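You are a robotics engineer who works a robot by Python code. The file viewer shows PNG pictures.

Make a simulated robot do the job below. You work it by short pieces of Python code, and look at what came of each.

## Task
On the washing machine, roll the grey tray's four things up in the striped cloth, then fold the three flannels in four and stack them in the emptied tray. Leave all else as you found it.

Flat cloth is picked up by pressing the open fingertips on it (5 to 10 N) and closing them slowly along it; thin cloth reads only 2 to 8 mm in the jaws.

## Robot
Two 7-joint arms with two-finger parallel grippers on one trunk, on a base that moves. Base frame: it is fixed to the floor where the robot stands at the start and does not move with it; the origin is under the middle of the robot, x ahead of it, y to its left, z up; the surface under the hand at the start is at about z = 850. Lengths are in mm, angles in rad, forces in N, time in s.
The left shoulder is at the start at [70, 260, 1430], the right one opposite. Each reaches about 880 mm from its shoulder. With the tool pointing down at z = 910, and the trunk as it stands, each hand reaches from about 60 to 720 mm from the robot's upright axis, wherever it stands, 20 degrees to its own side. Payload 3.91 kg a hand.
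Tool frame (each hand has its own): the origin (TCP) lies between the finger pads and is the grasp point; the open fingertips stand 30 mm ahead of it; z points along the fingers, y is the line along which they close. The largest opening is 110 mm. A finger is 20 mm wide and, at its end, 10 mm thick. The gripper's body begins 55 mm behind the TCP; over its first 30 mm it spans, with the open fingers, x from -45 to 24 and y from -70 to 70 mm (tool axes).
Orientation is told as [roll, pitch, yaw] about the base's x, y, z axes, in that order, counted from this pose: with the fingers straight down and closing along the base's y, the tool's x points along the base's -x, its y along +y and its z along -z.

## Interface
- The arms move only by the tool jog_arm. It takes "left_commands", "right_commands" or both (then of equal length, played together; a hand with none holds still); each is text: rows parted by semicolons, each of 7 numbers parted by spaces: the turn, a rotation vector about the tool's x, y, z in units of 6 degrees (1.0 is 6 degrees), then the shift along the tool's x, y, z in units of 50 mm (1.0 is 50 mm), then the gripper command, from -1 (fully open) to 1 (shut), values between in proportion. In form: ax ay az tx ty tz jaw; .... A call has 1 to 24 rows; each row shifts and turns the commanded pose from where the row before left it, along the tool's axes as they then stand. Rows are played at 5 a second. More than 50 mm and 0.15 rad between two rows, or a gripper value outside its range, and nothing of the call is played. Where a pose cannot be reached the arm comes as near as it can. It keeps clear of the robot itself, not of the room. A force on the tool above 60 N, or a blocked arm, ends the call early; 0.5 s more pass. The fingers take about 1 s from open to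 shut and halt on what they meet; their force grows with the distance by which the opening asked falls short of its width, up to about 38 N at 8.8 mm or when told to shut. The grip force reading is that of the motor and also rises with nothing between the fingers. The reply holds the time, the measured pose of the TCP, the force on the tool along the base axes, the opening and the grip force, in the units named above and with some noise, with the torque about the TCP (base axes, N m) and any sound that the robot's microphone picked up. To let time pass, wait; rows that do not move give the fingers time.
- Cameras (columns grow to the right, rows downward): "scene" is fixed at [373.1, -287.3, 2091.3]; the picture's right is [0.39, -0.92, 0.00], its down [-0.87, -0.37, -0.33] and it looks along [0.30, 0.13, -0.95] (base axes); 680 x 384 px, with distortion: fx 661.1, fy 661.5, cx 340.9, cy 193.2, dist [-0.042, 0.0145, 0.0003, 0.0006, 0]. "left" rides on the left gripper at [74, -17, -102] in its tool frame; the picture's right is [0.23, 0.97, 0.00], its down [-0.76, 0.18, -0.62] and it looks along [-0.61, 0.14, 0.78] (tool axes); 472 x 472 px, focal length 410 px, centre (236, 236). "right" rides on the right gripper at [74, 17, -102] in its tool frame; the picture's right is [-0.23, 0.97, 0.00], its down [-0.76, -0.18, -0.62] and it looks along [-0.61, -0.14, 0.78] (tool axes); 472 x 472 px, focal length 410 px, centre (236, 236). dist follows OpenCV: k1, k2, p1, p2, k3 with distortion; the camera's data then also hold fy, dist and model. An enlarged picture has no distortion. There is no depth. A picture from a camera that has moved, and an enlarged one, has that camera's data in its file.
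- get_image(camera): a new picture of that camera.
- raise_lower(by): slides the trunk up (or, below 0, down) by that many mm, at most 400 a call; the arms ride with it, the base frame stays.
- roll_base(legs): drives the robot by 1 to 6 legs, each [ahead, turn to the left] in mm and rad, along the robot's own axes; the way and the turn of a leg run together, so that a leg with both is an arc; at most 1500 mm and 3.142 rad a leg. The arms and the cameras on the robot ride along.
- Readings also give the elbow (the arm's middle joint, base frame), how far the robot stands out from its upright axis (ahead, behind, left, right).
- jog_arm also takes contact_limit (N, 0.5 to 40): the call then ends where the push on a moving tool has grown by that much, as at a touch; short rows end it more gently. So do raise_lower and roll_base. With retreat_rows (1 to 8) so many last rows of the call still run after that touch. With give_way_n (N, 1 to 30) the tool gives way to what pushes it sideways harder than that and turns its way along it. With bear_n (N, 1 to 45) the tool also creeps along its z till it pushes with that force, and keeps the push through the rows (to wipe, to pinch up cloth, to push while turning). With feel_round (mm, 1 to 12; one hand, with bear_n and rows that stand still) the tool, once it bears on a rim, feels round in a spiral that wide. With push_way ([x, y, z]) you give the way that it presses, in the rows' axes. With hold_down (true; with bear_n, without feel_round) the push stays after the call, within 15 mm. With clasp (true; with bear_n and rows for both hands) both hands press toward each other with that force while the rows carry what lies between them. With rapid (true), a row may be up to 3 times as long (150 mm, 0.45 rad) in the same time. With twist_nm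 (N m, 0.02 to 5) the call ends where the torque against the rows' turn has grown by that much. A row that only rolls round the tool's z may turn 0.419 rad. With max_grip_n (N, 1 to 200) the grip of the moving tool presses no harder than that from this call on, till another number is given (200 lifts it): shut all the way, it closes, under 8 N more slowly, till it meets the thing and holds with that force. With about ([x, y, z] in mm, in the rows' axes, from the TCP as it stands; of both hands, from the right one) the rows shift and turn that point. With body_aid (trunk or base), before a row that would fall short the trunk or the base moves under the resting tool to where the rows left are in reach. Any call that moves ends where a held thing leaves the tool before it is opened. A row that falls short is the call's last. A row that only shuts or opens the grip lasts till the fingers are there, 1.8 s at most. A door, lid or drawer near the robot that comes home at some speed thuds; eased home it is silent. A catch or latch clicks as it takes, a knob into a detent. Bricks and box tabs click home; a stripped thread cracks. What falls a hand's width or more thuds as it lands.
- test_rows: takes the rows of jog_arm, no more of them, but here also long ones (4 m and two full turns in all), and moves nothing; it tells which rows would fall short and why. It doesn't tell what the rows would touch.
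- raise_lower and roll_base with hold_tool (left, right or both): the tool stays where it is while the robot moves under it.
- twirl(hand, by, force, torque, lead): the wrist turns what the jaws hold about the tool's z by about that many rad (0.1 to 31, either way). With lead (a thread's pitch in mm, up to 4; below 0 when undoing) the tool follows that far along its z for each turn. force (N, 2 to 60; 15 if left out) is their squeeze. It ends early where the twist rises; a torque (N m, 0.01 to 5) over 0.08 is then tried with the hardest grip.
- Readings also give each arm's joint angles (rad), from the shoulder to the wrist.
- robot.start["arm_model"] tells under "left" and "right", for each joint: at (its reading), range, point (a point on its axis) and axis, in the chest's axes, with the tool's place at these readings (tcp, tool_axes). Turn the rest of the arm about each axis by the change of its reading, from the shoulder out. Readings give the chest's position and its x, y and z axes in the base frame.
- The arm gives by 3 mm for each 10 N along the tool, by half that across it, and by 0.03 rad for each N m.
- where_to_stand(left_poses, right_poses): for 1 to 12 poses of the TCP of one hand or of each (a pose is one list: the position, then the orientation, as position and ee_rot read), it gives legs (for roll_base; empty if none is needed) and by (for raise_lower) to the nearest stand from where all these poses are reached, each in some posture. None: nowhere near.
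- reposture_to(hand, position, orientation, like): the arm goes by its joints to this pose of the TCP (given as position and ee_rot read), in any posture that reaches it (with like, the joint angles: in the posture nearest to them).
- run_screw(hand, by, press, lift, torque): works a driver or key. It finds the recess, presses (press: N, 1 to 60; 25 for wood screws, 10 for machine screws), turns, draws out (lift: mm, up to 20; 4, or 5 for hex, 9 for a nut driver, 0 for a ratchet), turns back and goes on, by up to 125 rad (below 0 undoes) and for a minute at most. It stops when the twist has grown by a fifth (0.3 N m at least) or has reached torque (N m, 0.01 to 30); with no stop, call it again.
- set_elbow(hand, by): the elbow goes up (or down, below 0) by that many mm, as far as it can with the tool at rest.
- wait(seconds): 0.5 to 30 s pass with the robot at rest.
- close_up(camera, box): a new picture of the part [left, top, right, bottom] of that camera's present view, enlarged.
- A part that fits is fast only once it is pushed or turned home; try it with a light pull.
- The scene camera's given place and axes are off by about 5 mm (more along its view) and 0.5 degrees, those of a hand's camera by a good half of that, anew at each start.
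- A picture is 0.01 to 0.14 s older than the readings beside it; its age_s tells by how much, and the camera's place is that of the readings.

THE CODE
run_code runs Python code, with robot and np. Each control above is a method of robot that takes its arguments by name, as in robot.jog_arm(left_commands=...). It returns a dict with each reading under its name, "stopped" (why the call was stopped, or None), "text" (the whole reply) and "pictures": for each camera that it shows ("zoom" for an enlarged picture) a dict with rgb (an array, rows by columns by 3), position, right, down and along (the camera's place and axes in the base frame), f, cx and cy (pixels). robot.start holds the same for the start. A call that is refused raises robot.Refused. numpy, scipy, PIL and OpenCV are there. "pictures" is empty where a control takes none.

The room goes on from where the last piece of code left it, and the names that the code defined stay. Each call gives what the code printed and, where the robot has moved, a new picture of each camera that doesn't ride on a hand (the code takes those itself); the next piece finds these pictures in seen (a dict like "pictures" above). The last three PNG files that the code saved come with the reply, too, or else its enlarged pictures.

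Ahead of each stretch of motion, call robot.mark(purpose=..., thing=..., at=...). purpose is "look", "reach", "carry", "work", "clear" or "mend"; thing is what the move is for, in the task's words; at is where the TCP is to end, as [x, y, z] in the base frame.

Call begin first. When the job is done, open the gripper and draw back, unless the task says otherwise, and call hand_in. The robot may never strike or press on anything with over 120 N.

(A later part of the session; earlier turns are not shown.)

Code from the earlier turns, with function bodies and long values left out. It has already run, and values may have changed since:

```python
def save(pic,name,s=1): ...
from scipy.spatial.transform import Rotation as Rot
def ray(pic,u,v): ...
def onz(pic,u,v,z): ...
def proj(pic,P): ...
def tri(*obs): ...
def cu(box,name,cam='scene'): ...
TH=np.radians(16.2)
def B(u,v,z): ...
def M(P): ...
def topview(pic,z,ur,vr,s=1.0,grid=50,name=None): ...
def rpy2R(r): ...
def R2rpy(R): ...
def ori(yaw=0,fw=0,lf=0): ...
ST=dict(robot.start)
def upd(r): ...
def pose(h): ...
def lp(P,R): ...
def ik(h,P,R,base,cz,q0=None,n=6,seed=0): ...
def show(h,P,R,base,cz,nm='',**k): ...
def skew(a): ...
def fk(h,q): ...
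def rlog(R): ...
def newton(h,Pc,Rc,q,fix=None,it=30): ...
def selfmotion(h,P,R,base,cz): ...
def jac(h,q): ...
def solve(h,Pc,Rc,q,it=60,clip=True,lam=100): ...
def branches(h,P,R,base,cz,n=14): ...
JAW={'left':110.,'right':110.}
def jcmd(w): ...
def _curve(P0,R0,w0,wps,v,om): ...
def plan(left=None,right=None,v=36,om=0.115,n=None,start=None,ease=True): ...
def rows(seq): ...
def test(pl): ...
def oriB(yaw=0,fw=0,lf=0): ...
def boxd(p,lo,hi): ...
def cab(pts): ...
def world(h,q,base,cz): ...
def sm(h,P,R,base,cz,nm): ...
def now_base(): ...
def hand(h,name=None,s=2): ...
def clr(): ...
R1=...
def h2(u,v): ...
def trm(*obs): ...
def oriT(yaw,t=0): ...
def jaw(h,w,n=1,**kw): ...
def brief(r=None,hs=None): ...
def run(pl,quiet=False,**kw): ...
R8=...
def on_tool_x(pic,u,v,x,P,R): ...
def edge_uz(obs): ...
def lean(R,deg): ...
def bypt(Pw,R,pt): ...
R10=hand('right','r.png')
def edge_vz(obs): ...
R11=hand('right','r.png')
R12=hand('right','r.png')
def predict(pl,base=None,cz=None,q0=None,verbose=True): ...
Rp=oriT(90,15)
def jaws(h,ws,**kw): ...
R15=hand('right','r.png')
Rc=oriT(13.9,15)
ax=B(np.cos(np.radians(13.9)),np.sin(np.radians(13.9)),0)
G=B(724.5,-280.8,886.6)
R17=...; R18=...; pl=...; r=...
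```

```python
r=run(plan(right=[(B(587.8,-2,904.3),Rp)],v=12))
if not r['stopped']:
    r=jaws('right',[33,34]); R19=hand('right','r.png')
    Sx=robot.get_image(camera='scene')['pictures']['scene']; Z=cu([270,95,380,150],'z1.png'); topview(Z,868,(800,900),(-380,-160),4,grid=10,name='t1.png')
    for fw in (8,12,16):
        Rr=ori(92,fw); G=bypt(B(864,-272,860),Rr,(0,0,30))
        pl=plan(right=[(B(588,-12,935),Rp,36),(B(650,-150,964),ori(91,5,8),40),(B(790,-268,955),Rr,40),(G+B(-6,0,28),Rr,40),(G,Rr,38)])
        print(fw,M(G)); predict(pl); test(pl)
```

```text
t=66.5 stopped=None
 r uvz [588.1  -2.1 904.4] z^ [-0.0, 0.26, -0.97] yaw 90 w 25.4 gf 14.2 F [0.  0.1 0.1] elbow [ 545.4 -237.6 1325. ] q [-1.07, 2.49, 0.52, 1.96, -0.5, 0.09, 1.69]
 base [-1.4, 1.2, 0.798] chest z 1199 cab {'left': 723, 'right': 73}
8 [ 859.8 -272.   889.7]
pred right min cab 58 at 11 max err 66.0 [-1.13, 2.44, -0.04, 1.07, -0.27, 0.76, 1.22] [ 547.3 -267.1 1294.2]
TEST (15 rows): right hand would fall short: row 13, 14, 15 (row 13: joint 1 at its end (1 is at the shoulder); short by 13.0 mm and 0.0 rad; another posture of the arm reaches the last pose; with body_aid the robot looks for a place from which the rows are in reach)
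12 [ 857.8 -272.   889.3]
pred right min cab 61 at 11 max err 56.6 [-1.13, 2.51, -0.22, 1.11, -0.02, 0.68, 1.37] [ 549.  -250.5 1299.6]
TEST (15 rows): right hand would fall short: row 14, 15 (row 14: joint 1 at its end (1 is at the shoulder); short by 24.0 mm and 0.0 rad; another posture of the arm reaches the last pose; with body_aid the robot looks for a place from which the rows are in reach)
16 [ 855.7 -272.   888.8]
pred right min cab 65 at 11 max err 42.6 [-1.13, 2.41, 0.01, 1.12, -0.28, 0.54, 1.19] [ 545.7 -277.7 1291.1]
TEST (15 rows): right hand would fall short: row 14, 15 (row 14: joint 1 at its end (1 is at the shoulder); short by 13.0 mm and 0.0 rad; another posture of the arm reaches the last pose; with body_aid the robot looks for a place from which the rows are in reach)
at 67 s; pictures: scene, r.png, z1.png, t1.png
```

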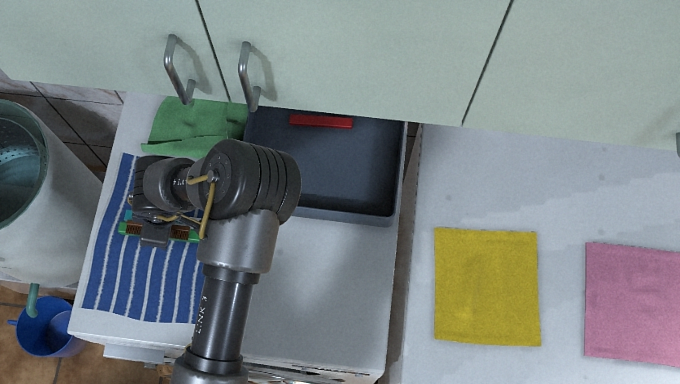

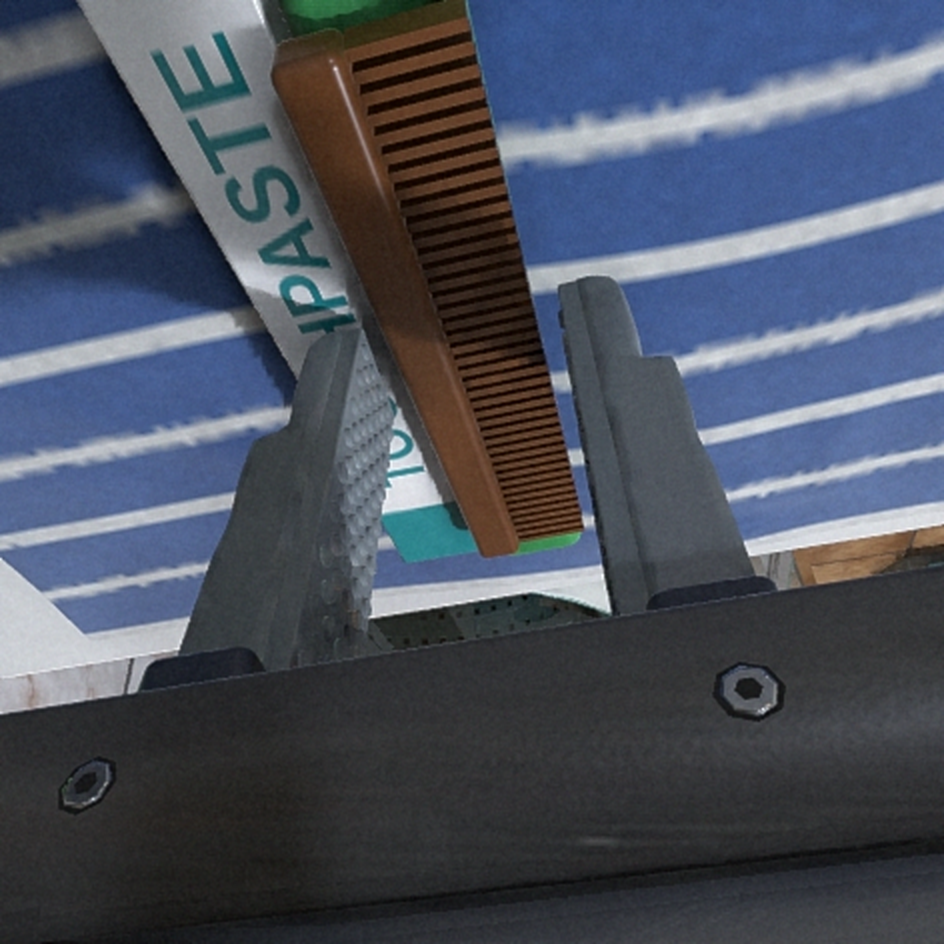

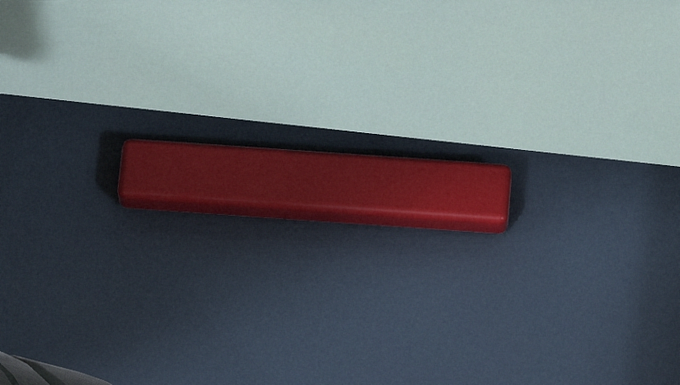

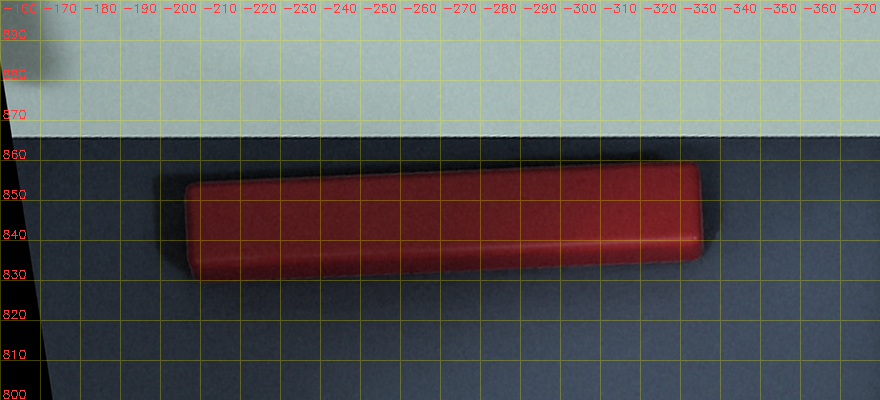

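```python
b,cz=now_base(); Rb_=Rot.from_euler('z',b[2]).as_matrix(); o_=np.array([b[0],b[1],cz])
def wfk(h,q,b=None,cz=None):
    bb,zz=now_base(); b=b or bb; cz=cz or zz; Rb_=Rot.from_euler('z',b[2]).as_matrix(); o=np.array([b[0],b[1],cz]); p_,r_,pts,_=fk(h,np.array(q,float)); return Rb_@p_+o,Rb_@r_,pts@Rb_.T+o
def jpath(h,q0,q1,n=9):
    for s in np.linspace(0,1,n):
        q=q0+(q1-q0)*s; P,R,pts=wfk(h,q); print('  %.2f'%s,M(P),np.round(M(R[:,2]),2).tolist(),'elbow',M(pts[3]),'j5',M(pts[4]),'cab %.0f'%cab(pts))
Rr=ori(92,12); G=bypt(B(862,-274,860),Rr,(0,0,30))
sm('right',G,Rr,b,cz,'red')
for (Pa,Ra_),(Pb,Rb2) in ( ((B(590,-20,950),Rp),(B(740,-280,975),ori(92,20))), ((B(590,-200,990),ori(90,15)),(B(740,-280,975),ori(92,20))), ((B(570,-290,985),ori(90,20)),(B(700,-300,985),ori(92,20))) ):
    q0=predict(plan(right=[(B(588,-12,935),Rp),(Pa,Ra_)]))['right']
    q1,e,_=solve('right',Rb_.T@(Pb-o_),Rb_.T@Rb2,[1.75,0.9,-2.1,1.3,-1,0.1,0.7]); print(np.round(q1,2).tolist(),e); jpath('right',q0,q1)
for cz2 in (1120,1080):
    Pn,Rn=pose('right'); pl=plan(right=[(B(588,-12,935),Rp,36),(B(650,-150,964),ori(91,5,8),40),(B(790,-268,955),Rr,40),(G+B(-6,0,28),Rr,40),(G,Rr,38)]); print(cz2); predict(pl,cz=cz2)
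```

```text
red       | q6 -1.7..-0.7 q7 -0.9 ez 1010..1168 mg 0.49 cab 161..240 | q6 0.3..0.5 q7 0.4 ez 1152..1211 mg 0.39 cab 129..168 | q6 0.3..0.6 q7 2.4 ez 1145..1225 mg 0.38 cab 118..175
pred right min cab 73 at 0 max err 0.3 [-0.94, 2.45, 0.5, 2.0, -0.56, 0.17, 1.68] [ 525.9 -264.  1355.5]
[2.03, 1.27, -2.11, 1.62, -1.24, -0.13, 0.79] 0.02908480619069314
  0.00 [589.9 -20.  949.9] [-0.0, 0.26, -0.97] elbow [ 525.9 -264.  1355.5] j5 [ 576.5  -90.4 1206.8] cab 80
  0.12 [ 677. -161. 1022.] [0.28, 0.16, -0.95] elbow [ 466.8 -352.4 1399.4] j5 [ 592.9 -201.7 1272.1] cab 69
  0.25 [ 695.7 -295.1 1056.5] [0.41, 0.08, -0.91] elbow [ 405.1 -433.4 1393.9] j5 [ 579.9 -311.7 1296.7] cab 71
  0.38 [ 679.1 -385.  1036.1] [0.43, 0.05, -0.9] elbow [ 360.8 -493.5 1348.6] j5 [ 560.2 -395.2 1275.4] cab 99
  0.50 [ 661.3 -412.5  981.5] [0.4, 0.09, -0.91] elbow [ 346.4 -524.7 1284.2] j5 [ 554.6 -434.9 1225.7] cab 131
  0.62 [ 659.5 -386.6  928.4] [0.33, 0.15, -0.93] elbow [ 363.5 -525.9 1225.5] j5 [ 570.6 -428.1 1177.3] cab 160
  0.75 [ 675.1 -335.9  903.7] [0.28, 0.18, -0.94] elbow [ 402.4 -503.5 1193.8] j5 [ 601.9 -387.1 1155.8] cab 167
  0.88 [ 703.8 -292.5  918.4] [0.28, 0.13, -0.95] elbow [ 446.  -468.7 1200.9] j5 [ 634.6 -332.8 1173.4] cab 143
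  1.00 [ 740. -280.  975.] [0.34, -0.0, -0.94] elbow [ 474.8 -434.3 1246.3] j5 [ 655.7 -286.8 1228.3] cab 87
pred right min cab 73 at 0 max err 0.0 [-0.52, 2.24, 0.17, 2.26, -0.86, -0.08, 1.51] [ 459.1 -374.5 1390.7]
[2.03, 1.27, -2.11, 1.62, -1.24, -0.13, 0.79] 0.02908480619069314
  0.00 [ 590. -200.  990.] [0.26, -0.0, -0.97] elbow [ 459.1 -374.5 1390.7] j5 [ 527.1 -200.4 1249.8] cab 121
  0.12 [ 617.6 -285.5 1013.9] [0.34, -0.04, -0.94] elbow [ 408.1 -439.2 1382.9] j5 [ 532.1 -277.9 1267. ] cab 123
  0.25 [ 621.5 -348.7 1006.4] [0.36, -0.03, -0.93] elbow [ 370.  -488.9 1347. ] j5 [ 530.3 -343.7 1257.6] cab 133
  0.38 [ 619.8 -377.7  974.9] [0.35, 0.01, -0.94] elbow [ 352.6 -518.6 1295.6] j5 [ 532.8 -385.7 1227.5] cab 147
  0.50 [ 624.6 -372.3  936.7] [0.31, 0.07, -0.95] elbow [ 358.1 -526.8 1243.6] j5 [ 546.6 -398.3 1190.9] cab 162
  0.62 [ 640.3 -343.6  908.8] [0.28, 0.13, -0.95] elbow [ 382.9 -516.  1205.3] j5 [ 571.8 -384.1 1163.8] cab 171
  0.75 [ 666.6 -308.2  902.7] [0.26, 0.14, -0.96] elbow [ 418.3 -491.9 1191.2] j5 [ 603.3 -352.3 1158.4] cab 164
  0.88 [ 701.2 -282.8  923.8] [0.28, 0.1, -0.96] elbow [ 452.8 -462.1 1205.5] j5 [ 633.7 -315.7 1180.1] cab 137
  1.00 [ 740. -280.  975.] [0.34, -0.0, -0.94] elbow [ 474.8 -434.3 1246.3] j5 [ 655.7 -286.8 1228.3] cab 87
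pred right min cab 73 at 0 max err 0.2 [-0.02, 1.97, -0.24, 2.33, -1.0, -0.22, 1.25] [ 389.7 -479.9 1339.1]
[2.12, 1.39, -2.09, 1.77, -1.35, -0.17, 0.83] 0.0016466804393938908
  0.00 [ 570. -290.  985.] [0.34, -0.0, -0.94] elbow [ 389.7 -479.9 1339.1] j5 [ 494.  -295.1 1240.1] cab 172
  0.12 [ 579.4 -321.6  979. ] [0.35, 0.0, -0.94] elbow [ 366.9 -505.9 1311.1] j5 [ 498.9 -329.2 1232.7] cab 173
  0.25 [ 586.5 -337.7  964.3] [0.35, 0.02, -0.94] elbow [ 356.1 -521.6 1277.2] j5 [ 506.8 -352.5 1218. ] cab 174
  0.38 [ 595.7 -339.1  946.8] [0.33, 0.06, -0.94] elbow [ 357.7 -526.9 1243.7] j5 [ 519.5 -363.3 1201. ] cab 174
  0.50 [ 609.1 -329.4  932.8] [0.31, 0.09, -0.95] elbow [ 369.9 -523.  1216.6] j5 [ 537.4 -362.  1187.4] cab 171
  0.62 [ 627.2 -314.4  927.1] [0.3, 0.1, -0.95] elbow [ 389.5 -512.  1200.5] j5 [ 558.8 -351.4 1182. ] cab 162
  0.75 [ 649.4 -300.7  932.9] [0.29, 0.1, -0.95] elbow [ 411.9 -496.8 1198.1] j5 [ 581.4 -335.6 1188.2] cab 145
  0.88 [ 674.5 -294.3  951.9] [0.31, 0.06, -0.95] elbow [ 432.2 -480.6 1210.1] j5 [ 602.2 -319.7 1207.3] cab 119
  1.00 [ 700. -300.  985.] [0.34, -0.0, -0.94] elbow [ 445.7 -466.6 1235. ] j5 [ 618.4 -308.6 1238.7] cab 83
1120
pred right min cab 83 at 11 max err 0.1 [-1.13, 2.43, 0.15, 0.93, -0.52, 0.7, 0.99] [ 547.1 -268.1 1215. ]
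1080
pred right min cab 94 at 10 max err 0.2 [-1.07, 2.43, 0.17, 0.91, -0.64, 0.74, 0.91] [ 541.3 -268.7 1194.2]
at 67 s; pictures: none, as the robot has not moved
```

```python
Pa,Ra_=B(575,-270,1005),ori(90,20); Pb,Rb2=B(640,-300,1010),ori(92,22)
pl=plan(right=[(B(588,-12,935),Rp,36),(B(582,-110,985),ori(90,7,10),40),(Pa,Ra_,40)])
q0=predict(pl)['right']
q1,e,_=solve('right',Rb_.T@(Pb-o_),Rb_.T@Rb2,[2.1,1.3,-2.1,1.8,-1.2,-0.1,0.8]); print(np.round(q1,2).tolist(),e); jpath('right',q0,q1)
pl2=plan(right=[(B(760,-280,965),ori(92,18),40),(G+B(-6,0,28),Rr,40),(G,Rr,38)],start={'right':(Pb,Rb2,40)}); predict(pl2,q0={'right':q1})
test(pl)
```

```text
pred right min cab 73 at 0 max err 0.0 [-0.12, 2.03, -0.09, 2.34, -1.01, -0.17, 1.33] [ 399.6 -462.1 1358.8]
[2.67, 1.46, -2.55, 2.06, -1.45, -0.19, 1.01] 41.70678053890847
  0.00 [ 575. -270. 1005.] [0.34, -0.0, -0.94] elbow [ 399.6 -462.1 1358.8] j5 [ 495.5 -273.  1259.6] cab 152
  0.12 [ 574.3 -317.  1004.9] [0.36, -0.01, -0.93] elbow [ 361.1 -500.3 1333.6] j5 [ 488.7 -319.4 1257.5] cab 172
  0.25 [ 569.4 -339.1  988.8] [0.35, 0.02, -0.93] elbow [ 338.8 -525.5 1294.2] j5 [ 485.4 -350.8 1241.6] cab 181
  0.38 [ 568.2 -337.8  966.9] [0.33, 0.07, -0.94] elbow [ 334.8 -536.4 1251.8] j5 [ 489.8 -363.9 1220.4] cab 187
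  0.50 [ 574.  -320.6  949.7] [0.31, 0.12, -0.94] elbow [ 346.7 -534.7 1216.9] j5 [ 501.9 -360.1 1203.4] cab 186
  0.62 [ 586.5 -298.3  944. ] [0.3, 0.14, -0.94] elbow [ 368.6 -524.2 1197.2] j5 [ 518.8 -344.6 1197.6] cab 177
  0.75 [ 604.1 -282.   952.3] [0.3, 0.13, -0.94] elbow [ 392.6 -510.  1196.2] j5 [ 535.7 -325.1 1206.3] cab 158
  0.88 [ 624.2 -279.9  974.5] [0.33, 0.08, -0.94] elbow [ 410.4 -497.6 1212.7] j5 [ 548.7 -309.3 1228.4] cab 134
  1.00 [ 642.6 -297.1 1008.7] [0.37, -0.0, -0.93] elbow [ 415.6 -491.2 1241.2] j5 [ 554.8 -304.  1260.3] cab 110
pred right min cab 82 at 3 max err 4.2 [1.72, 0.78, -2.54, 0.74, -0.78, 0.55, 0.71] [ 557.9 -273.2 1215. ]
TEST (10 rows): every row is in reach
at 67 s; pictures: scene
```

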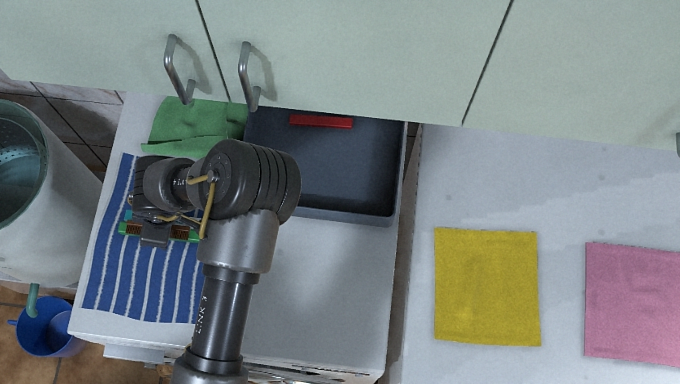

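```python
for (Pa,Ra_),(Pb,Rb2) in (((B(580,-250,985),ori(90,32)),(B(700,-290,990),ori(92,33))),((B(570,-260,990),ori(90,32)),(B(660,-300,990),ori(92,33)))):
    pl=plan(right=[(B(588,-12,935),Rp,36),(B(584,-110,975),ori(90,12,10),40),(Pa,Ra_,40)])
    q0=predict(pl)['right']
    for Q,E in branches('right',Pb,Rb2,b,cz): print('  br',np.round(Q[0],2).tolist(),np.round(Q[-1],2).tolist())
    q1,e,_=solve('right',Rb_.T@(Pb-o_),Rb_.T@Rb2,[1.8,1.4,-1.9,1.8,-1.1,-0.2,0.6]); print(np.round(q1,2).tolist(),e); jpath('right',q0,q1)
    pl2=plan(right=[(B(780,-280,955),ori(92,20),40),(G+B(-6,0,28),Rr,40),(G,Rr,38)],start={'right':(Pb,Rb2,40)}); predict(pl2,q0={'right':q1})
```

```text
pred right min cab 73 at 0 max err 0.0 [-0.32, 2.02, -0.02, 2.45, -0.95, -0.55, 1.45] [ 425.7 -447.3 1346.1]
  br [2.45, 1.44, -2.47, 1.97, -1.18, -0.4, 0.91] [0.8, 1.44, -0.6, 1.94, -1.45, -0.48, 0.85]
  br [2.48, 0.53, 2.53, 2.01, 0.17, -0.25, 1.28] [1.73, 0.08, 1.65, 1.95, 1.39, -0.46, 1.6]
[1.9, 1.48, -1.85, 1.96, -1.27, -0.43, 0.88] 0.0021368030071815974
  0.00 [ 580. -250.  985.] [0.53, -0.0, -0.85] elbow [ 425.7 -447.3 1346.1] j5 [ 478.  -254.8 1223.5] cab 184
  0.12 [ 595.8 -295.   995.2] [0.56, -0.06, -0.83] elbow [ 392.6 -480.8 1332.8] j5 [ 482.3 -291.2 1228.9] cab 186
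  0.25 [ 604.2 -326.8  992.9] [0.57, -0.08, -0.82] elbow [ 368.8 -506.1 1307.2] j5 [ 486.4 -321.2 1225. ] cab 187
  0.38 [ 611.2 -342.8  982. ] [0.56, -0.08, -0.83] elbow [ 356.9 -521.7 1275.3] j5 [ 493.5 -341.5 1214.5] cab 187
  0.50 [ 621.  -343.6  968.3] [0.54, -0.05, -0.84] elbow [ 357.2 -527.3 1243.4] j5 [ 505.1 -350.6 1202.2] cab 184
  0.62 [ 635.2 -332.8  958.3] [0.53, -0.02, -0.85] elbow [ 368.  -524.  1217.4] j5 [ 521.4 -348.9 1193.2] cab 178
  0.75 [ 654.  -316.   956.8] [0.52, 0.01, -0.85] elbow [ 386.2 -514.  1202. ] j5 [ 541.  -338.8 1191.9] cab 165
  0.88 [ 676.2 -299.7  967. ] [0.53, 0.01, -0.85] elbow [ 407.1 -500.2 1199.9] j5 [ 561.3 -324.1 1201.4] cab 145
  1.00 [ 700. -290.  990.] [0.54, -0.0, -0.84] elbow [ 425.9 -485.8 1211.7] j5 [ 579.5 -309.4 1222.4] cab 117
pred right min cab 100 at 2 max err 0.2 [1.56, 0.77, -2.07, 0.48, -1.1, 0.37, 0.33] [ 560.8 -259.1 1182.6]
pred right min cab 73 at 0 max err 0.1 [-0.2, 1.99, -0.1, 2.48, -0.99, -0.54, 1.44] [ 411.2 -462.7 1340.9]
  br [2.61, 1.57, -2.51, 2.11, -1.35, -0.45, 0.96] [-1.11, 1.57, 1.2, 2.11, -1.35, -0.45, 0.96]
  br [2.62, 0.64, 2.55, 2.15, 0.04, -0.33, 1.17] [1.79, 0.12, 1.69, 2.11, 1.41, -0.46, 1.38]
[1.93, 1.57, -1.83, 2.11, -1.35, -0.45, 0.96] 0.009858479695524067
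  0.00 [ 570. -260.  990.] [0.53, -0.0, -0.85] elbow [ 411.2 -462.7 1340.9] j5 [ 467.2 -265.2 1228.4] cab 191
  0.12 [ 581.3 -296.9  998.1] [0.56, -0.05, -0.83] elbow [ 382.  -490.5 1327.2] j5 [ 468.9 -294.8 1232.5] cab 194
  0.25 [ 587.4 -323.   996.8] [0.56, -0.07, -0.82] elbow [ 360.8 -511.7 1304.1] j5 [ 471.1 -319.1 1229.7] cab 199
  0.38 [ 592.7 -336.9  989.1] [0.56, -0.07, -0.83] elbow [ 349.2 -525.3 1275.9] j5 [ 475.8 -336.  1222. ] cab 198
  0.50 [ 600.  -339.2  979.2] [0.55, -0.05, -0.84] elbow [ 347.5 -531.4 1247.5] j5 [ 484.3 -344.6 1212.9] cab 195
  0.62 [ 610.7 -332.6  971.4] [0.54, -0.03, -0.84] elbow [ 354.5 -530.6 1223. ] j5 [ 496.4 -345.2 1205.9] cab 189
  0.75 [ 624.8 -320.9  969.3] [0.53, -0.0, -0.85] elbow [ 368.  -524.4 1206.2] j5 [ 511.1 -339.2 1204.1] cab 178
  0.88 [ 641.7 -308.6  975.2] [0.53, 0.01, -0.85] elbow [ 384.8 -514.9 1199. ] j5 [ 526.9 -329.3 1209.6] cab 163
  1.00 [ 660. -300.  990.] [0.54, -0.0, -0.84] elbow [ 401.3 -504.3 1202.4] j5 [ 541.8 -318.3 1223.2] cab 143
pred right min cab 99 at 3 max err 0.3 [1.56, 0.77, -2.07, 0.48, -1.1, 0.37, 0.33] [ 560.8 -259.1 1182.6]
at 67 s; pictures: none, as the robot has not moved
```

```python
robot.mark(purpose='reach',thing='red case in the grey tray',at=G.tolist())
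r=run(pl)
if not r['stopped']:
    try:
        r=upd(robot.reposture_to(hand='right',position=Pb.tolist(),orientation=R2rpy(Rb2).tolist(),like=[float(x) for x in q1])); brief(r)
        pl2=plan(right=[(B(780,-280,957),ori(92,21),40),(G+B(-8,0,32),Rr,40)]); predict(pl2); r=test(pl2)
        if 'short' not in r['text'] and not r['stopped']:
            r=run(pl2); R20=hand('right','r.png'); topview(R20,867,(780,940),(-380,-160),4,grid=10,name='t1.png')
    except robot.Refused as e: print('refused',e)
```

```text
t=69.8 stopped=None
 r uvz [ 568.9 -261.   988.5] z^ [0.53, 0.01, -0.85] yaw 90 w 39.4 gf 0.0 F [0.1 0.2 0. ] elbow [ 411.2 -466.3 1339. ] q [-0.18, 1.98, -0.12, 2.5, -0.98, -0.55, 1.44]
 base [-1.4, 1.2, 0.798] chest z 1199 cab {'left': 723, 'right': 195}
t=74.4 stopped=None
 r uvz [ 659.8 -300.2  990.2] z^ [0.54, 0.0, -0.84] yaw 92 w 39.4 gf 0.1 F [-0.2 -0.2  0. ] elbow [ 403.  -505.5 1201. ] q [1.57, 1.57, -1.46, 2.12, -1.36, -0.44, 0.97]
 base [-1.4, 1.2, 0.798] chest z 1198 cab {'left': 723, 'right': 143}
pred right min cab 99 at 3 max err 0.2 [1.56, 0.82, -1.66, 0.47, -1.31, 0.05, 0.14] [ 557.6 -275.8 1191.8]
TEST (8 rows): every row is in reach
t=76.7 stopped=None
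 r uvz [ 848.  -274.   921.8] z^ [0.21, 0.0, -0.98] yaw 92 w 39.4 gf 0.0 F [-0.1 -0.2  0.1] elbow [ 557.1 -286.8 1191. ] q [1.55, 0.85, -1.59, 0.52, -1.32, -0.01, 0.15]
 base [-1.4, 1.2, 0.798] chest z 1198 cab {'left': 723, 'right': 128}
at 77 s; pictures: scene, r.png, t1.png
```

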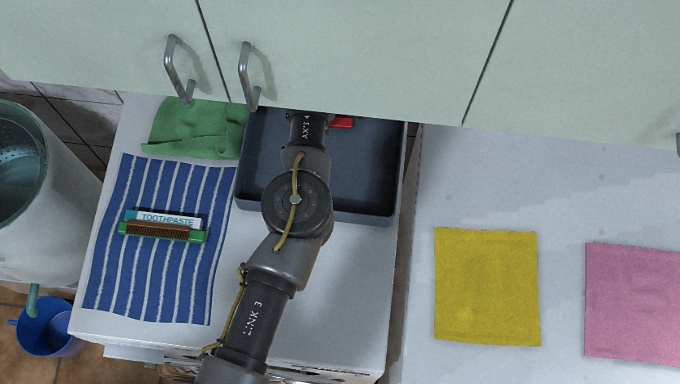

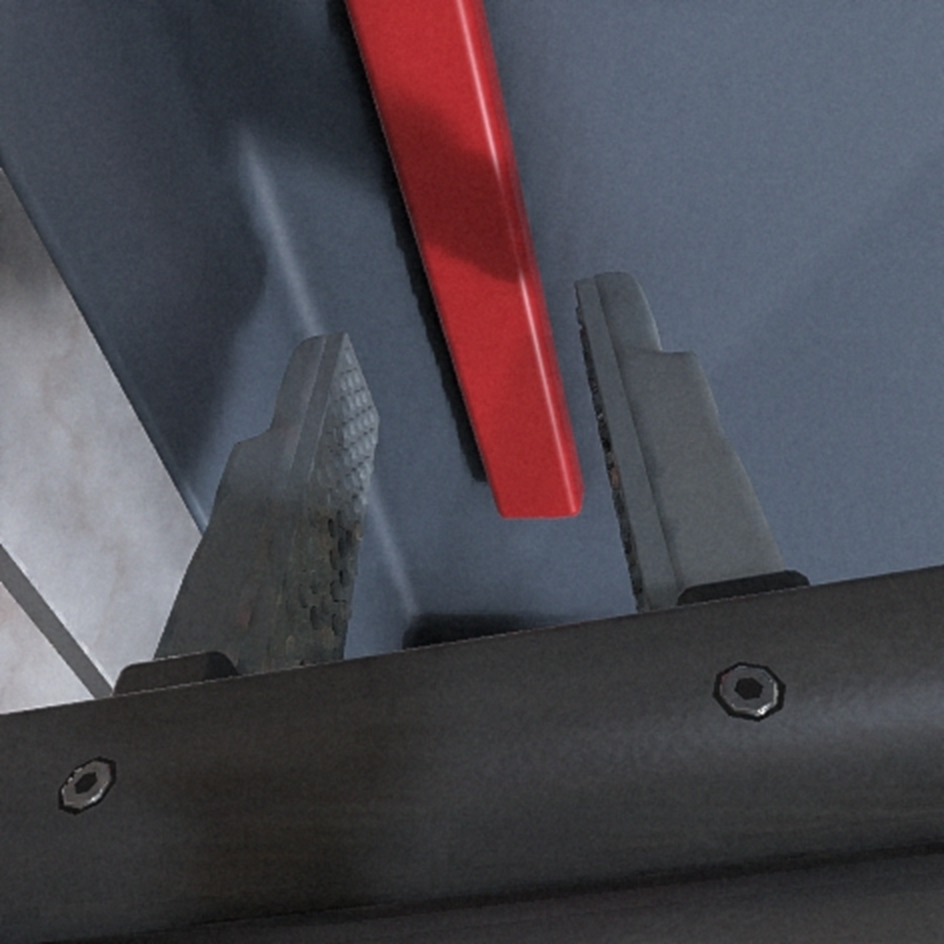

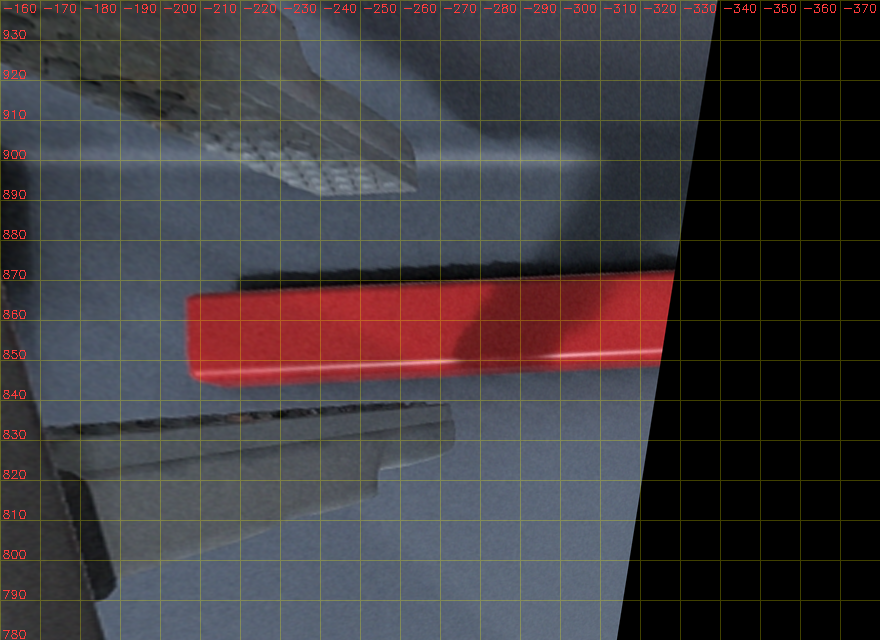

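```python
Rr=ori(92.6,9); G=bypt(B(858.7,-273,861),Rr,(0,0,30))
pl=plan(right=[(G,Rr,35)],v=14); predict(pl); r=test(pl)
if 'short' not in r['text']:
    r=run(pl)
    if not r['stopped'] and abs(ST['right_ft_force'][2])<6:
        r=jaw('right',0,max_grip_n=15); brief(r); R21=hand('right','r.png')
        for lf in (0,8):
            pl=plan(right=[(B(820,-268,925),ori(92,14)),(B(725,-215,962),ori(91,20)),(B(625,-70,960),ori(90,8,lf)),(B(612,3,930),ori(90,0,0))]); predict(pl); test(pl)
```

```text
pred right min cab 128 at 0 max err 0.2 [1.54, 0.66, -2.31, 0.3, -1.08, 0.66, 0.35] [ 564.8 -223.4 1168. ]
TEST (4 rows): every row is in reach
t=78.1 stopped=None
 r uvz [ 853.6 -273.2  890.8] z^ [0.15, 0.0, -0.99] yaw 93 w 36.3 gf 0.1 F [ 0.2 -0.3  0.3] elbow [ 566.3 -230.1 1173. ] q [1.55, 0.68, -2.27, 0.34, -1.1, 0.6, 0.34]
 base [-1.4, 1.2, 0.798] chest z 1199 cab {'left': 723, 'right': 154}
t=79.5 stopped=None
 r uvz [ 854.4 -273.2  890.6] z^ [0.15, -0.0, -0.99] yaw 93 w 21.8 gf 13.4 F [ 0.2 -0.2  0.1] elbow [ 566.6 -229.2 1173. ] q [1.55, 0.68, -2.29, 0.34, -1.09, 0.62, 0.35]
 base [-1.4, 1.2, 0.798] chest z 1199 cab {'left': 723, 'right': 154}
pred right min cab 98 at 7 max err 0.2 [1.71, 0.68, -1.81, 1.71, -1.4, 0.08, 1.54] [ 564.3 -224.4 1233.8]
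TEST (14 rows): every row is in reach
pred right min cab 98 at 6 max err 0.3 [1.67, 0.69, -1.75, 1.7, -1.45, 0.06, 1.53] [ 564.9 -225.4 1224.4]
TEST (14 rows): every row is in reach
at 80 s; pictures: scene, r.png
```

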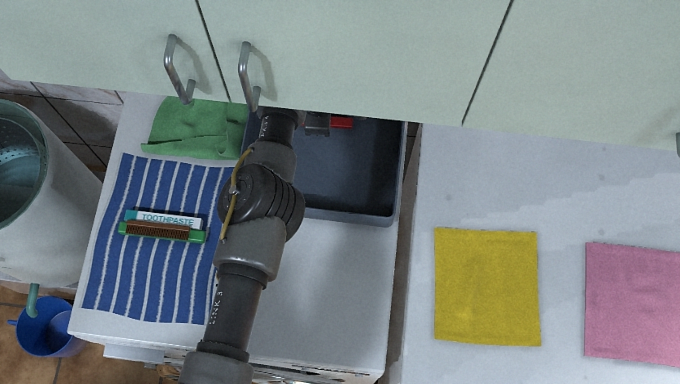

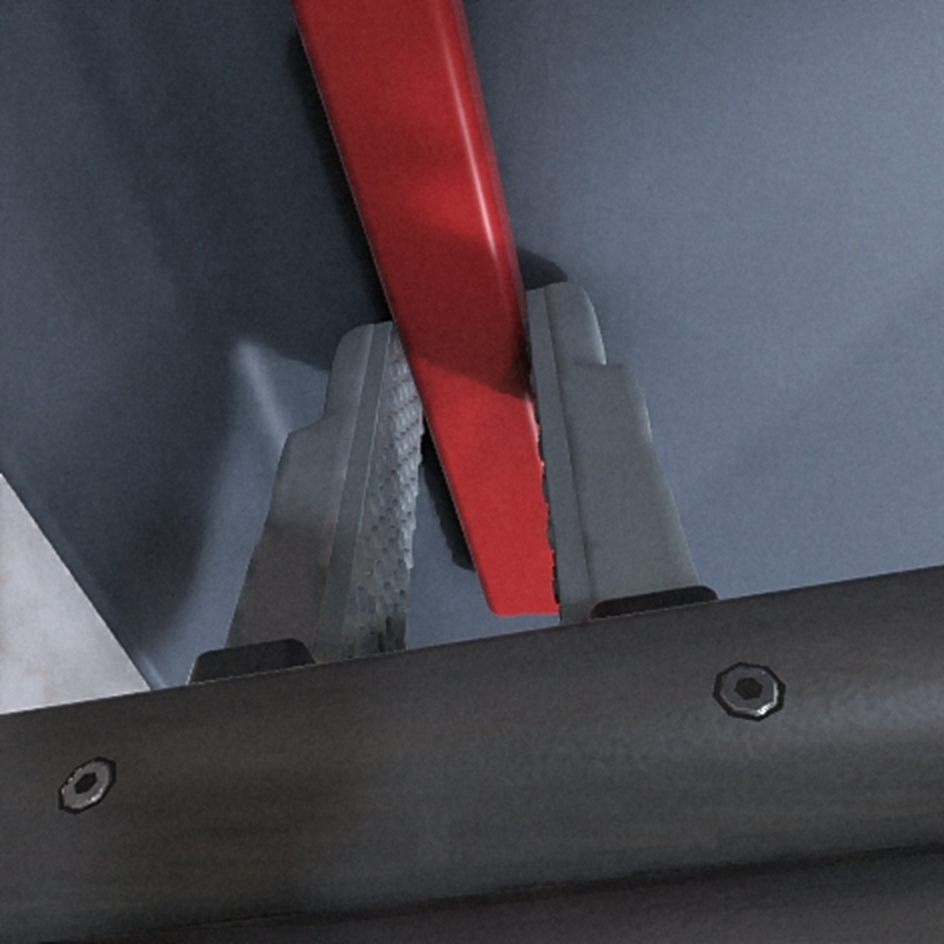

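```python
robot.mark(purpose='carry',thing='red case onto the things on the striped cloth',at=B(612,5,911).tolist())
pl=plan(right=[(B(820,-268,925),ori(92,14)),(B(725,-215,963),ori(91,20)),(B(628,-70,962),ori(90,8,4)),(B(612,5,925),ori(90,0,0))])
r=run(pl); R22=hand('right','r.png'); topview(R22,873,(520,680),(-100,120),4,grid=10,name='t1.png')
```

```text
t=82.9 stopped=None
 r uvz [612.    5.8 924. ] z^ [-0.0, -0.0, -1.0] yaw 90 w 21.8 gf 13.3 F [ 0.2 -0.3 -0.2] elbow [ 563.7 -213.8 1260. ] q [1.81, 0.64, -2.02, 1.73, -1.25, 0.14, 1.59]
 base [-1.4, 1.2, 0.798] chest z 1197 cab {'left': 724, 'right': 103}
at 83 s; pictures: scene, r.png, t1.png
```

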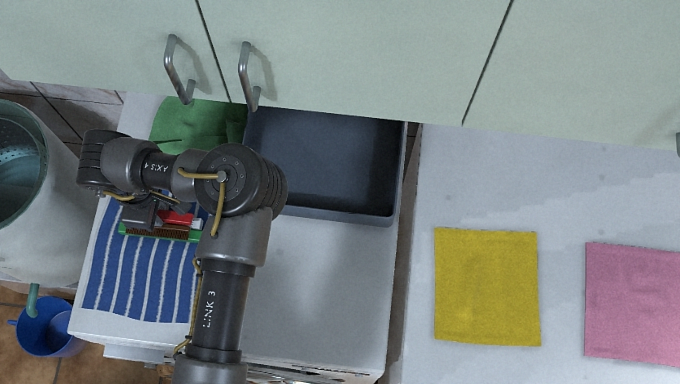

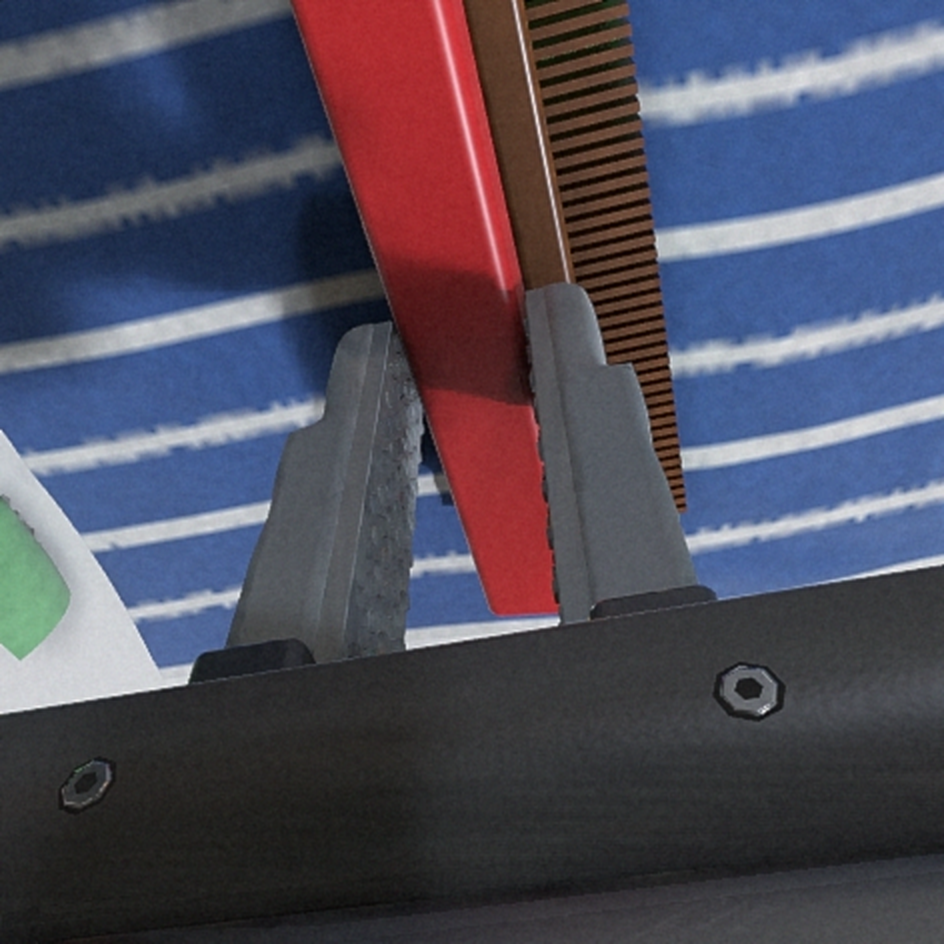

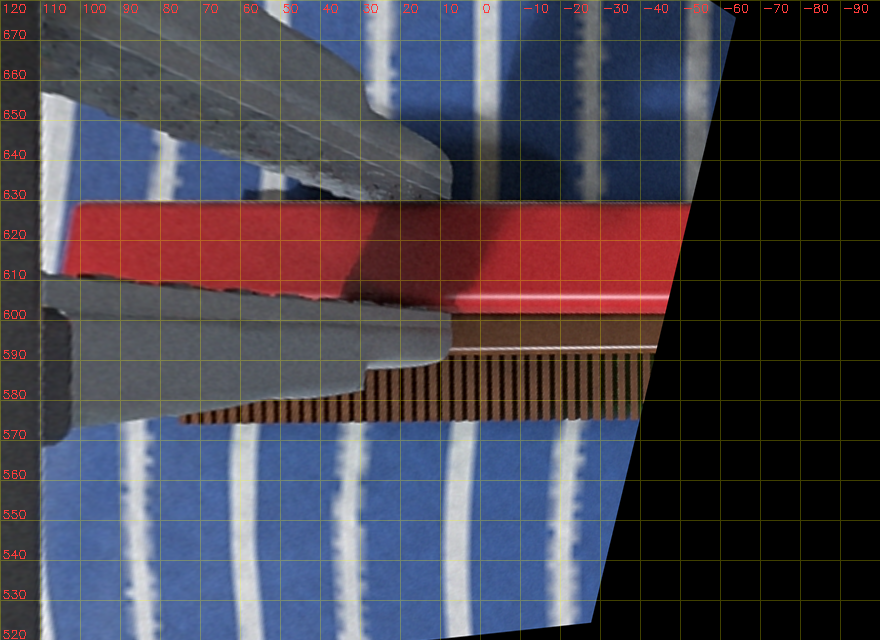

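```python
r=run(plan(right=[(B(613.3,6,909.5),ori(90,0,0))],v=6,ease=False),contact_limit=2.5)
P,R=pose('right')
robot.mark(purpose='clear',thing='red case',at=B(590,-30,960).tolist())
r=run(plan(right=[(P+B(0,0,0.8),R,28),(P+B(0,0,1.5),R,34)],n=3,ease=False)); R23=hand('right','r.png')
```

```text
t=84.5 stopped=stopped in row 3 (right hand): the force on the tool changed by as much as was asked; the commanded pose now l
 r uvz [613.    6.3 909.5] z^ [0.0, 0.01, -1.0] yaw 90 w 21.8 gf 13.8 F [-0.  -0.1  0. ] elbow [ 564.7 -214.  1251. ] q [1.78, 0.65, -2.02, 1.72, -1.22, 0.11, 1.58]
 base [-1.4, 1.2, 0.798] chest z 1197 cab {'left': 724, 'right': 109}
t=86.0 stopped=None
 r uvz [613.5   6.6 911.2] z^ [0.0, 0.01, -1.0] yaw 90 w 33.9 gf 0.0 F [ 0.  -0.2  0. ] elbow [ 564.7 -214.  1252. ] q [1.78, 0.64, -2.02, 1.72, -1.23, 0.12, 1.58]
 base [-1.4, 1.2, 0.798] chest z 1197 cab {'left': 724, 'right': 108}
at 86 s; pictures: scene, r.png
```

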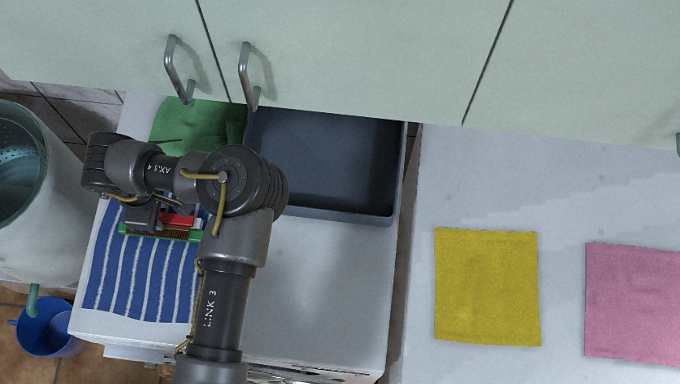

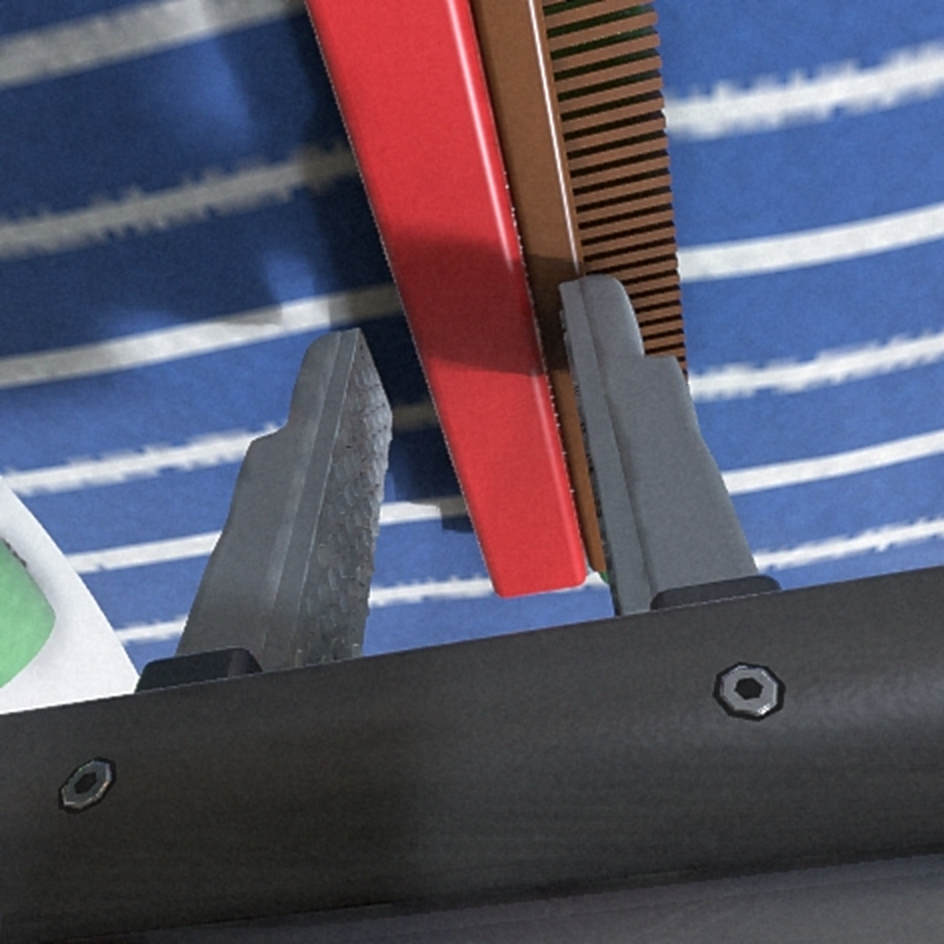

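```python
print('near rim inner',edge_uz([(R17,*h2(500,137)),(R8,*h2(150,36)),(R1,*h2(300,123))]),M(R17['position']))
print('left rim outer',edge_vz([(R10,*h2(765,200)),(R11,*h2(868,200)),(R12,*h2(858,200)),(R8,*h2(668,150))]),M(R11['position']),M(R12['position']))
for pic,pt in((R10,(765,200)),(R11,(868,200)),(R12,(858,200)),(R8,(668,150))): print([M(onz(pic,*h2(*pt),z))[1].round(1) for z in(915,920,925,930)])
# dryer: far rim seen from the right hand, and in the scene
o,d=ray(R18,*h2(470,556)); print(M(o),M(d),[M(o+d*(v-M(o)[1])/M(d)[1]) for v in (300,500,650)])
b2=(b[0],b[1],TH)
for cz2 in (1200,1260):
  for t in (12,16,20):
    print(cz2,t); sm('left',bypt(B(730,98,851),oriT(0,t),(0,0,30)),oriT(0,t),b2,cz2,'L'); sm('right',bypt(B(725,-87,851),oriT(0,t),(0,0,30)),oriT(0,t),b2,cz2,'R')
  sm('left',B(550,88,905),oriT(0,30),b2,cz2,'Lend'); sm('right',B(550,-77,905),oriT(0,30),b2,cz2,'Rend')
  sm('left',B(440,100,881),oriT(0,0),b2,cz2,'Lnear'); sm('right',B(440,-87,881),oriT(0,0),b2,cz2,'Rnear')
  sm('left',B(645,100,895),oriT(0,0),b2,cz2,'Lnearend'); sm('right',B(645,-87,895),oriT(0,0),b2,cz2,'Rnearend')
```

```text
near rim inner [650.  924.1] [ 624.8 -287.1  966.9]
left rim outer [-137.5  924.7] [ 682.1 -183.8  983.4] [ 686.6 -154.5  968.1]
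[np.float64(-131.6), np.float64(-134.4), np.float64(-137.3), np.float64(-140.2)]
[np.float64(-131.6), np.float64(-135.4), np.float64(-139.2), np.float64(-143.0)]
[np.float64(-131.2), np.float64(-133.4), np.float64(-135.5), np.float64(-137.7)]
[np.float64(-136.8), np.float64(-137.7), np.float64(-138.6), np.float64(-139.6)]
[ 570.9 -101.8 1004.6] [ 0.2  0.8 -0.5] [array([646.6, 300. , 761.1]), array([684.2, 500. , 639.8]), array([712.5, 650. , 548.9])]
1200 12
L         | q6 -1.6..-0.9 q7 1.3 ez 1012..1158 mg 0.31 cab 201..249 | q6 0.5..0.7 q7 2.5 ez 1130..1206 mg 0.23 cab 183..199
R         | q6 -1.7..-0.8 q7 1.4 ez 1009..1165 mg 0.30 cab 189..249 | q6 0.4..0.6 q7 2.5 ez 1134..1209 mg 0.23 cab 181..195
1200 16
L         | q6 -1.6..0.4 q7 2.3 ez 994..1226 mg 0.33 cab 176..253
R         | q6 -1.6..0.4 q7 2.4 ez 991..1228 mg 0.33 cab 176..253
1200 20
L         | q6 -1.6..0.3 q7 2.5 ez 978..1236 mg 0.40 cab 182..258
R         | q6 -1.6..0.3 q7 2.5 ez 975..1237 mg 0.40 cab 183..258
Lend      | q6 -2.0..-1.9 q7 0.6 ez 872..957 mg 0.10 cab 314..314 | q6 -0.5..-0.4 q7 -2.9 ez 1262..1339 mg 0.12 cab 233..242
Rend      | q6 -2.0..-1.9 q7 0.6 ez 874..959 mg 0.10 cab 314..314 | q6 -0.5..-0.3 q7 -2.9 ez 1262..1339 mg 0.13 cab 184..197
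Lnear     | q6 0.0..0.1 q7 -2.9 ez 1256..1345 mg 0.11 cab 240..254
Rnear     | q6 -0.0..0.1 q7 -2.9 ez 1244..1347 mg 0.13 cab 185..208
Lnearend  | q6 0.1..0.6 q7 2.6 ez 1187..1267 mg 0.34 cab 154..165
Rnearend  | q6 0.1..0.7 q7 2.6 ez 1186..1264 mg 0.34 cab 154..166
1260 12
L         | q6 -1.5..-0.9 q7 1.1 ez 1065..1183 mg 0.30 cab 203..249 | q6 0.6..0.7 q7 2.5 ez 1170..1190 mg 0.04 cab 190..196
R         | q6 -1.5..-0.9 q7 1.2 ez 1061..1184 mg 0.29 cab 195..249 | q6 0.6..0.7 q7 2.5 ez 1163..1206 mg 0.11 cab 185..198
1260 16
L         | q6 -1.5..-0.4 q7 1.4 ez 1044..1188 mg 0.35 cab 178..253 | q6 0.0..0.4 q7 2.5 ez 1170..1226 mg 0.27 cab 176..184
R         | q6 -1.5..0.4 q7 1.4 ez 1040..1234 mg 0.34 cab 175..253
1260 20
L         | q6 -1.4..0.3 q7 1.6 ez 1026..1241 mg 0.40 cab 180..258
R         | q6 -1.4..0.2 q7 1.6 ez 1023..1243 mg 0.39 cab 180..258
Lend      | q6 -1.9..-1.7 q7 0.6 ez 920..996 mg 0.27 cab 314..314 | q6 -0.5..-0.4 q7 -2.9 ez 1304..1339 mg 0.09 cab 220..226
Rend      | q6 -1.9..-1.7 q7 0.7 ez 921..997 mg 0.27 cab 314..314 | q6 -0.5..-0.4 q7 -2.9 ez 1299..1335 mg 0.09 cab 172..176
Lnear     | q6 -0.0..0.0 q7 -2.9 ez 1310..1343 mg 0.07 cab 227..235
Rnear     | q6 -0.0..0.0 q7 -2.9 ez 1302..1347 mg 0.08 cab 171..177
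Lnearend  | q6 -1.9..-1.5 q7 1.4 ez 1019..1123 mg 0.17 cab 229..231 | q6 -0.2..0.6 q7 2.6 ez 1194..1274 mg 0.34 cab 151..160
Rnearend  | q6 -1.9..-1.1 q7 1.3 ez 1022..1157 mg 0.19 cab 193..231 | q6 -0.2..0.6 q7 2.5 ez 1194..1272 mg 0.31 cab 151..161
at 86 s; pictures: none, as the robot has not moved
```

```python
ACT=['left','right']
dpsi=TH-ST['robot x, y, heading'][2]; Rz_=Rot.from_euler('z',-dpsi).as_matrix()
def pre(P,R): return Rz_@P,Rz_@R      # pose before the turn that the turn carries to P,R
RLp,RRp=oriT(-10,15),oriT(10,15)
GL=bypt(B(733,99,851),RLp,(0,0,30)); GR=bypt(B(728,-87,851),RRp,(0,0,30)); print(M(GL),M(GR))
for PL,RL in ((B(600,170,975),oriT(-25,30)),(B(650,150,975),oriT(-20,30)),(B(560,190,975),oriT(-35,25))):
    pl=plan(left=[(*pre(B(500,240,975),oriT(-10,75)),80),(*pre(PL,RL),44)],right=[(B(613,4,945),ori(88,2),36),(B(630,-85,965),oriT(30,18),44)])
    q=predict(pl); test(pl)
    Pr,Rr_=pl['right'][-1][:2]
    for hd in np.linspace(b[2],TH,8): q['right']=solve('right',Rot.from_euler('z',-hd).apply(Pr-o_),Rot.from_euler('z',-hd).as_matrix()@Rr_,q['right'])[0]
    pl2=plan(left=[(GL+B(-15,0,45),RLp),(GL,RLp),(B(650,90,960),oriT(-20,20)),(B(555,88,905),oriT(-35,20))],right=[(GR+B(-15,0,45),RRp),(GR,RRp),(B(650,-78,960),oriT(20,20)),(B(555,-77,905),oriT(35,20))],start={'left':(PL,RL,44),'right':(Pr,Rr_,44)})
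    predict(pl2,base=b2,q0=q)
```

```text
[725.4 100.3 880. ] [720.4 -88.3 880. ]
pred left min cab 480 at 16 max err 0.3 [1.92, 0.51, -2.1, 1.88, -0.82, -0.22, 2.46] [ 136.1  565.1 1300.4]
pred right min cab 95 at 6 max err 0.2 [1.88, 1.03, -1.93, 2.06, -1.25, -0.17, 2.56] [ 525.4 -354.5 1254. ]
TEST (16 rows): every row is in reach
pred left min cab 136 at 4 max err 0.3 [1.79, 0.29, -2.08, 1.8, -0.87, -0.17, 2.44] [ 433.8  343.4 1262.1]
pred right min cab 121 at 2 max err 0.3 [1.65, 0.32, -1.85, 1.77, -1.06, -0.23, 2.38] [ 436.5 -350.  1219.4]
pred left min cab 444 at 16 max err 0.3 [1.89, 0.39, -2.1, 1.66, -0.82, -0.16, 2.49] [ 173.6  537.6 1296. ]
pred right min cab 95 at 6 max err 0.2 [1.88, 1.03, -1.93, 2.06, -1.25, -0.17, 2.56] [ 525.4 -354.5 1254. ]
TEST (16 rows): every row is in reach
pred left min cab 133 at 3 max err 0.3 [1.79, 0.29, -2.09, 1.81, -0.86, -0.16, 2.44] [ 433.7  342.5 1263.8]
pred right min cab 120 at 2 max err 0.2 [1.66, 0.32, -1.86, 1.77, -1.06, -0.23, 2.38] [ 436.5 -349.6 1220.7]
pred left min cab 506 at 16 max err 0.3 [1.94, 0.61, -2.08, 1.97, -0.86, -0.12, 2.29] [ 106.4  583.3 1299.9]
pred right min cab 95 at 6 max err 0.2 [1.88, 1.03, -1.93, 2.06, -1.25, -0.17, 2.56] [ 525.4 -354.5 1254. ]
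TEST (16 rows): every row is in reach
pred left min cab 132 at 4 max err 0.3 [1.77, 0.3, -2.04, 1.8, -0.9, -0.18, 2.43] [ 434.2  347.1 1255. ]
pred right min cab 120 at 3 max err 0.2 [1.65, 0.32, -1.85, 1.77, -1.06, -0.23, 2.38] [ 436.5 -350.  1219.3]
at 86 s; pictures: scene
```

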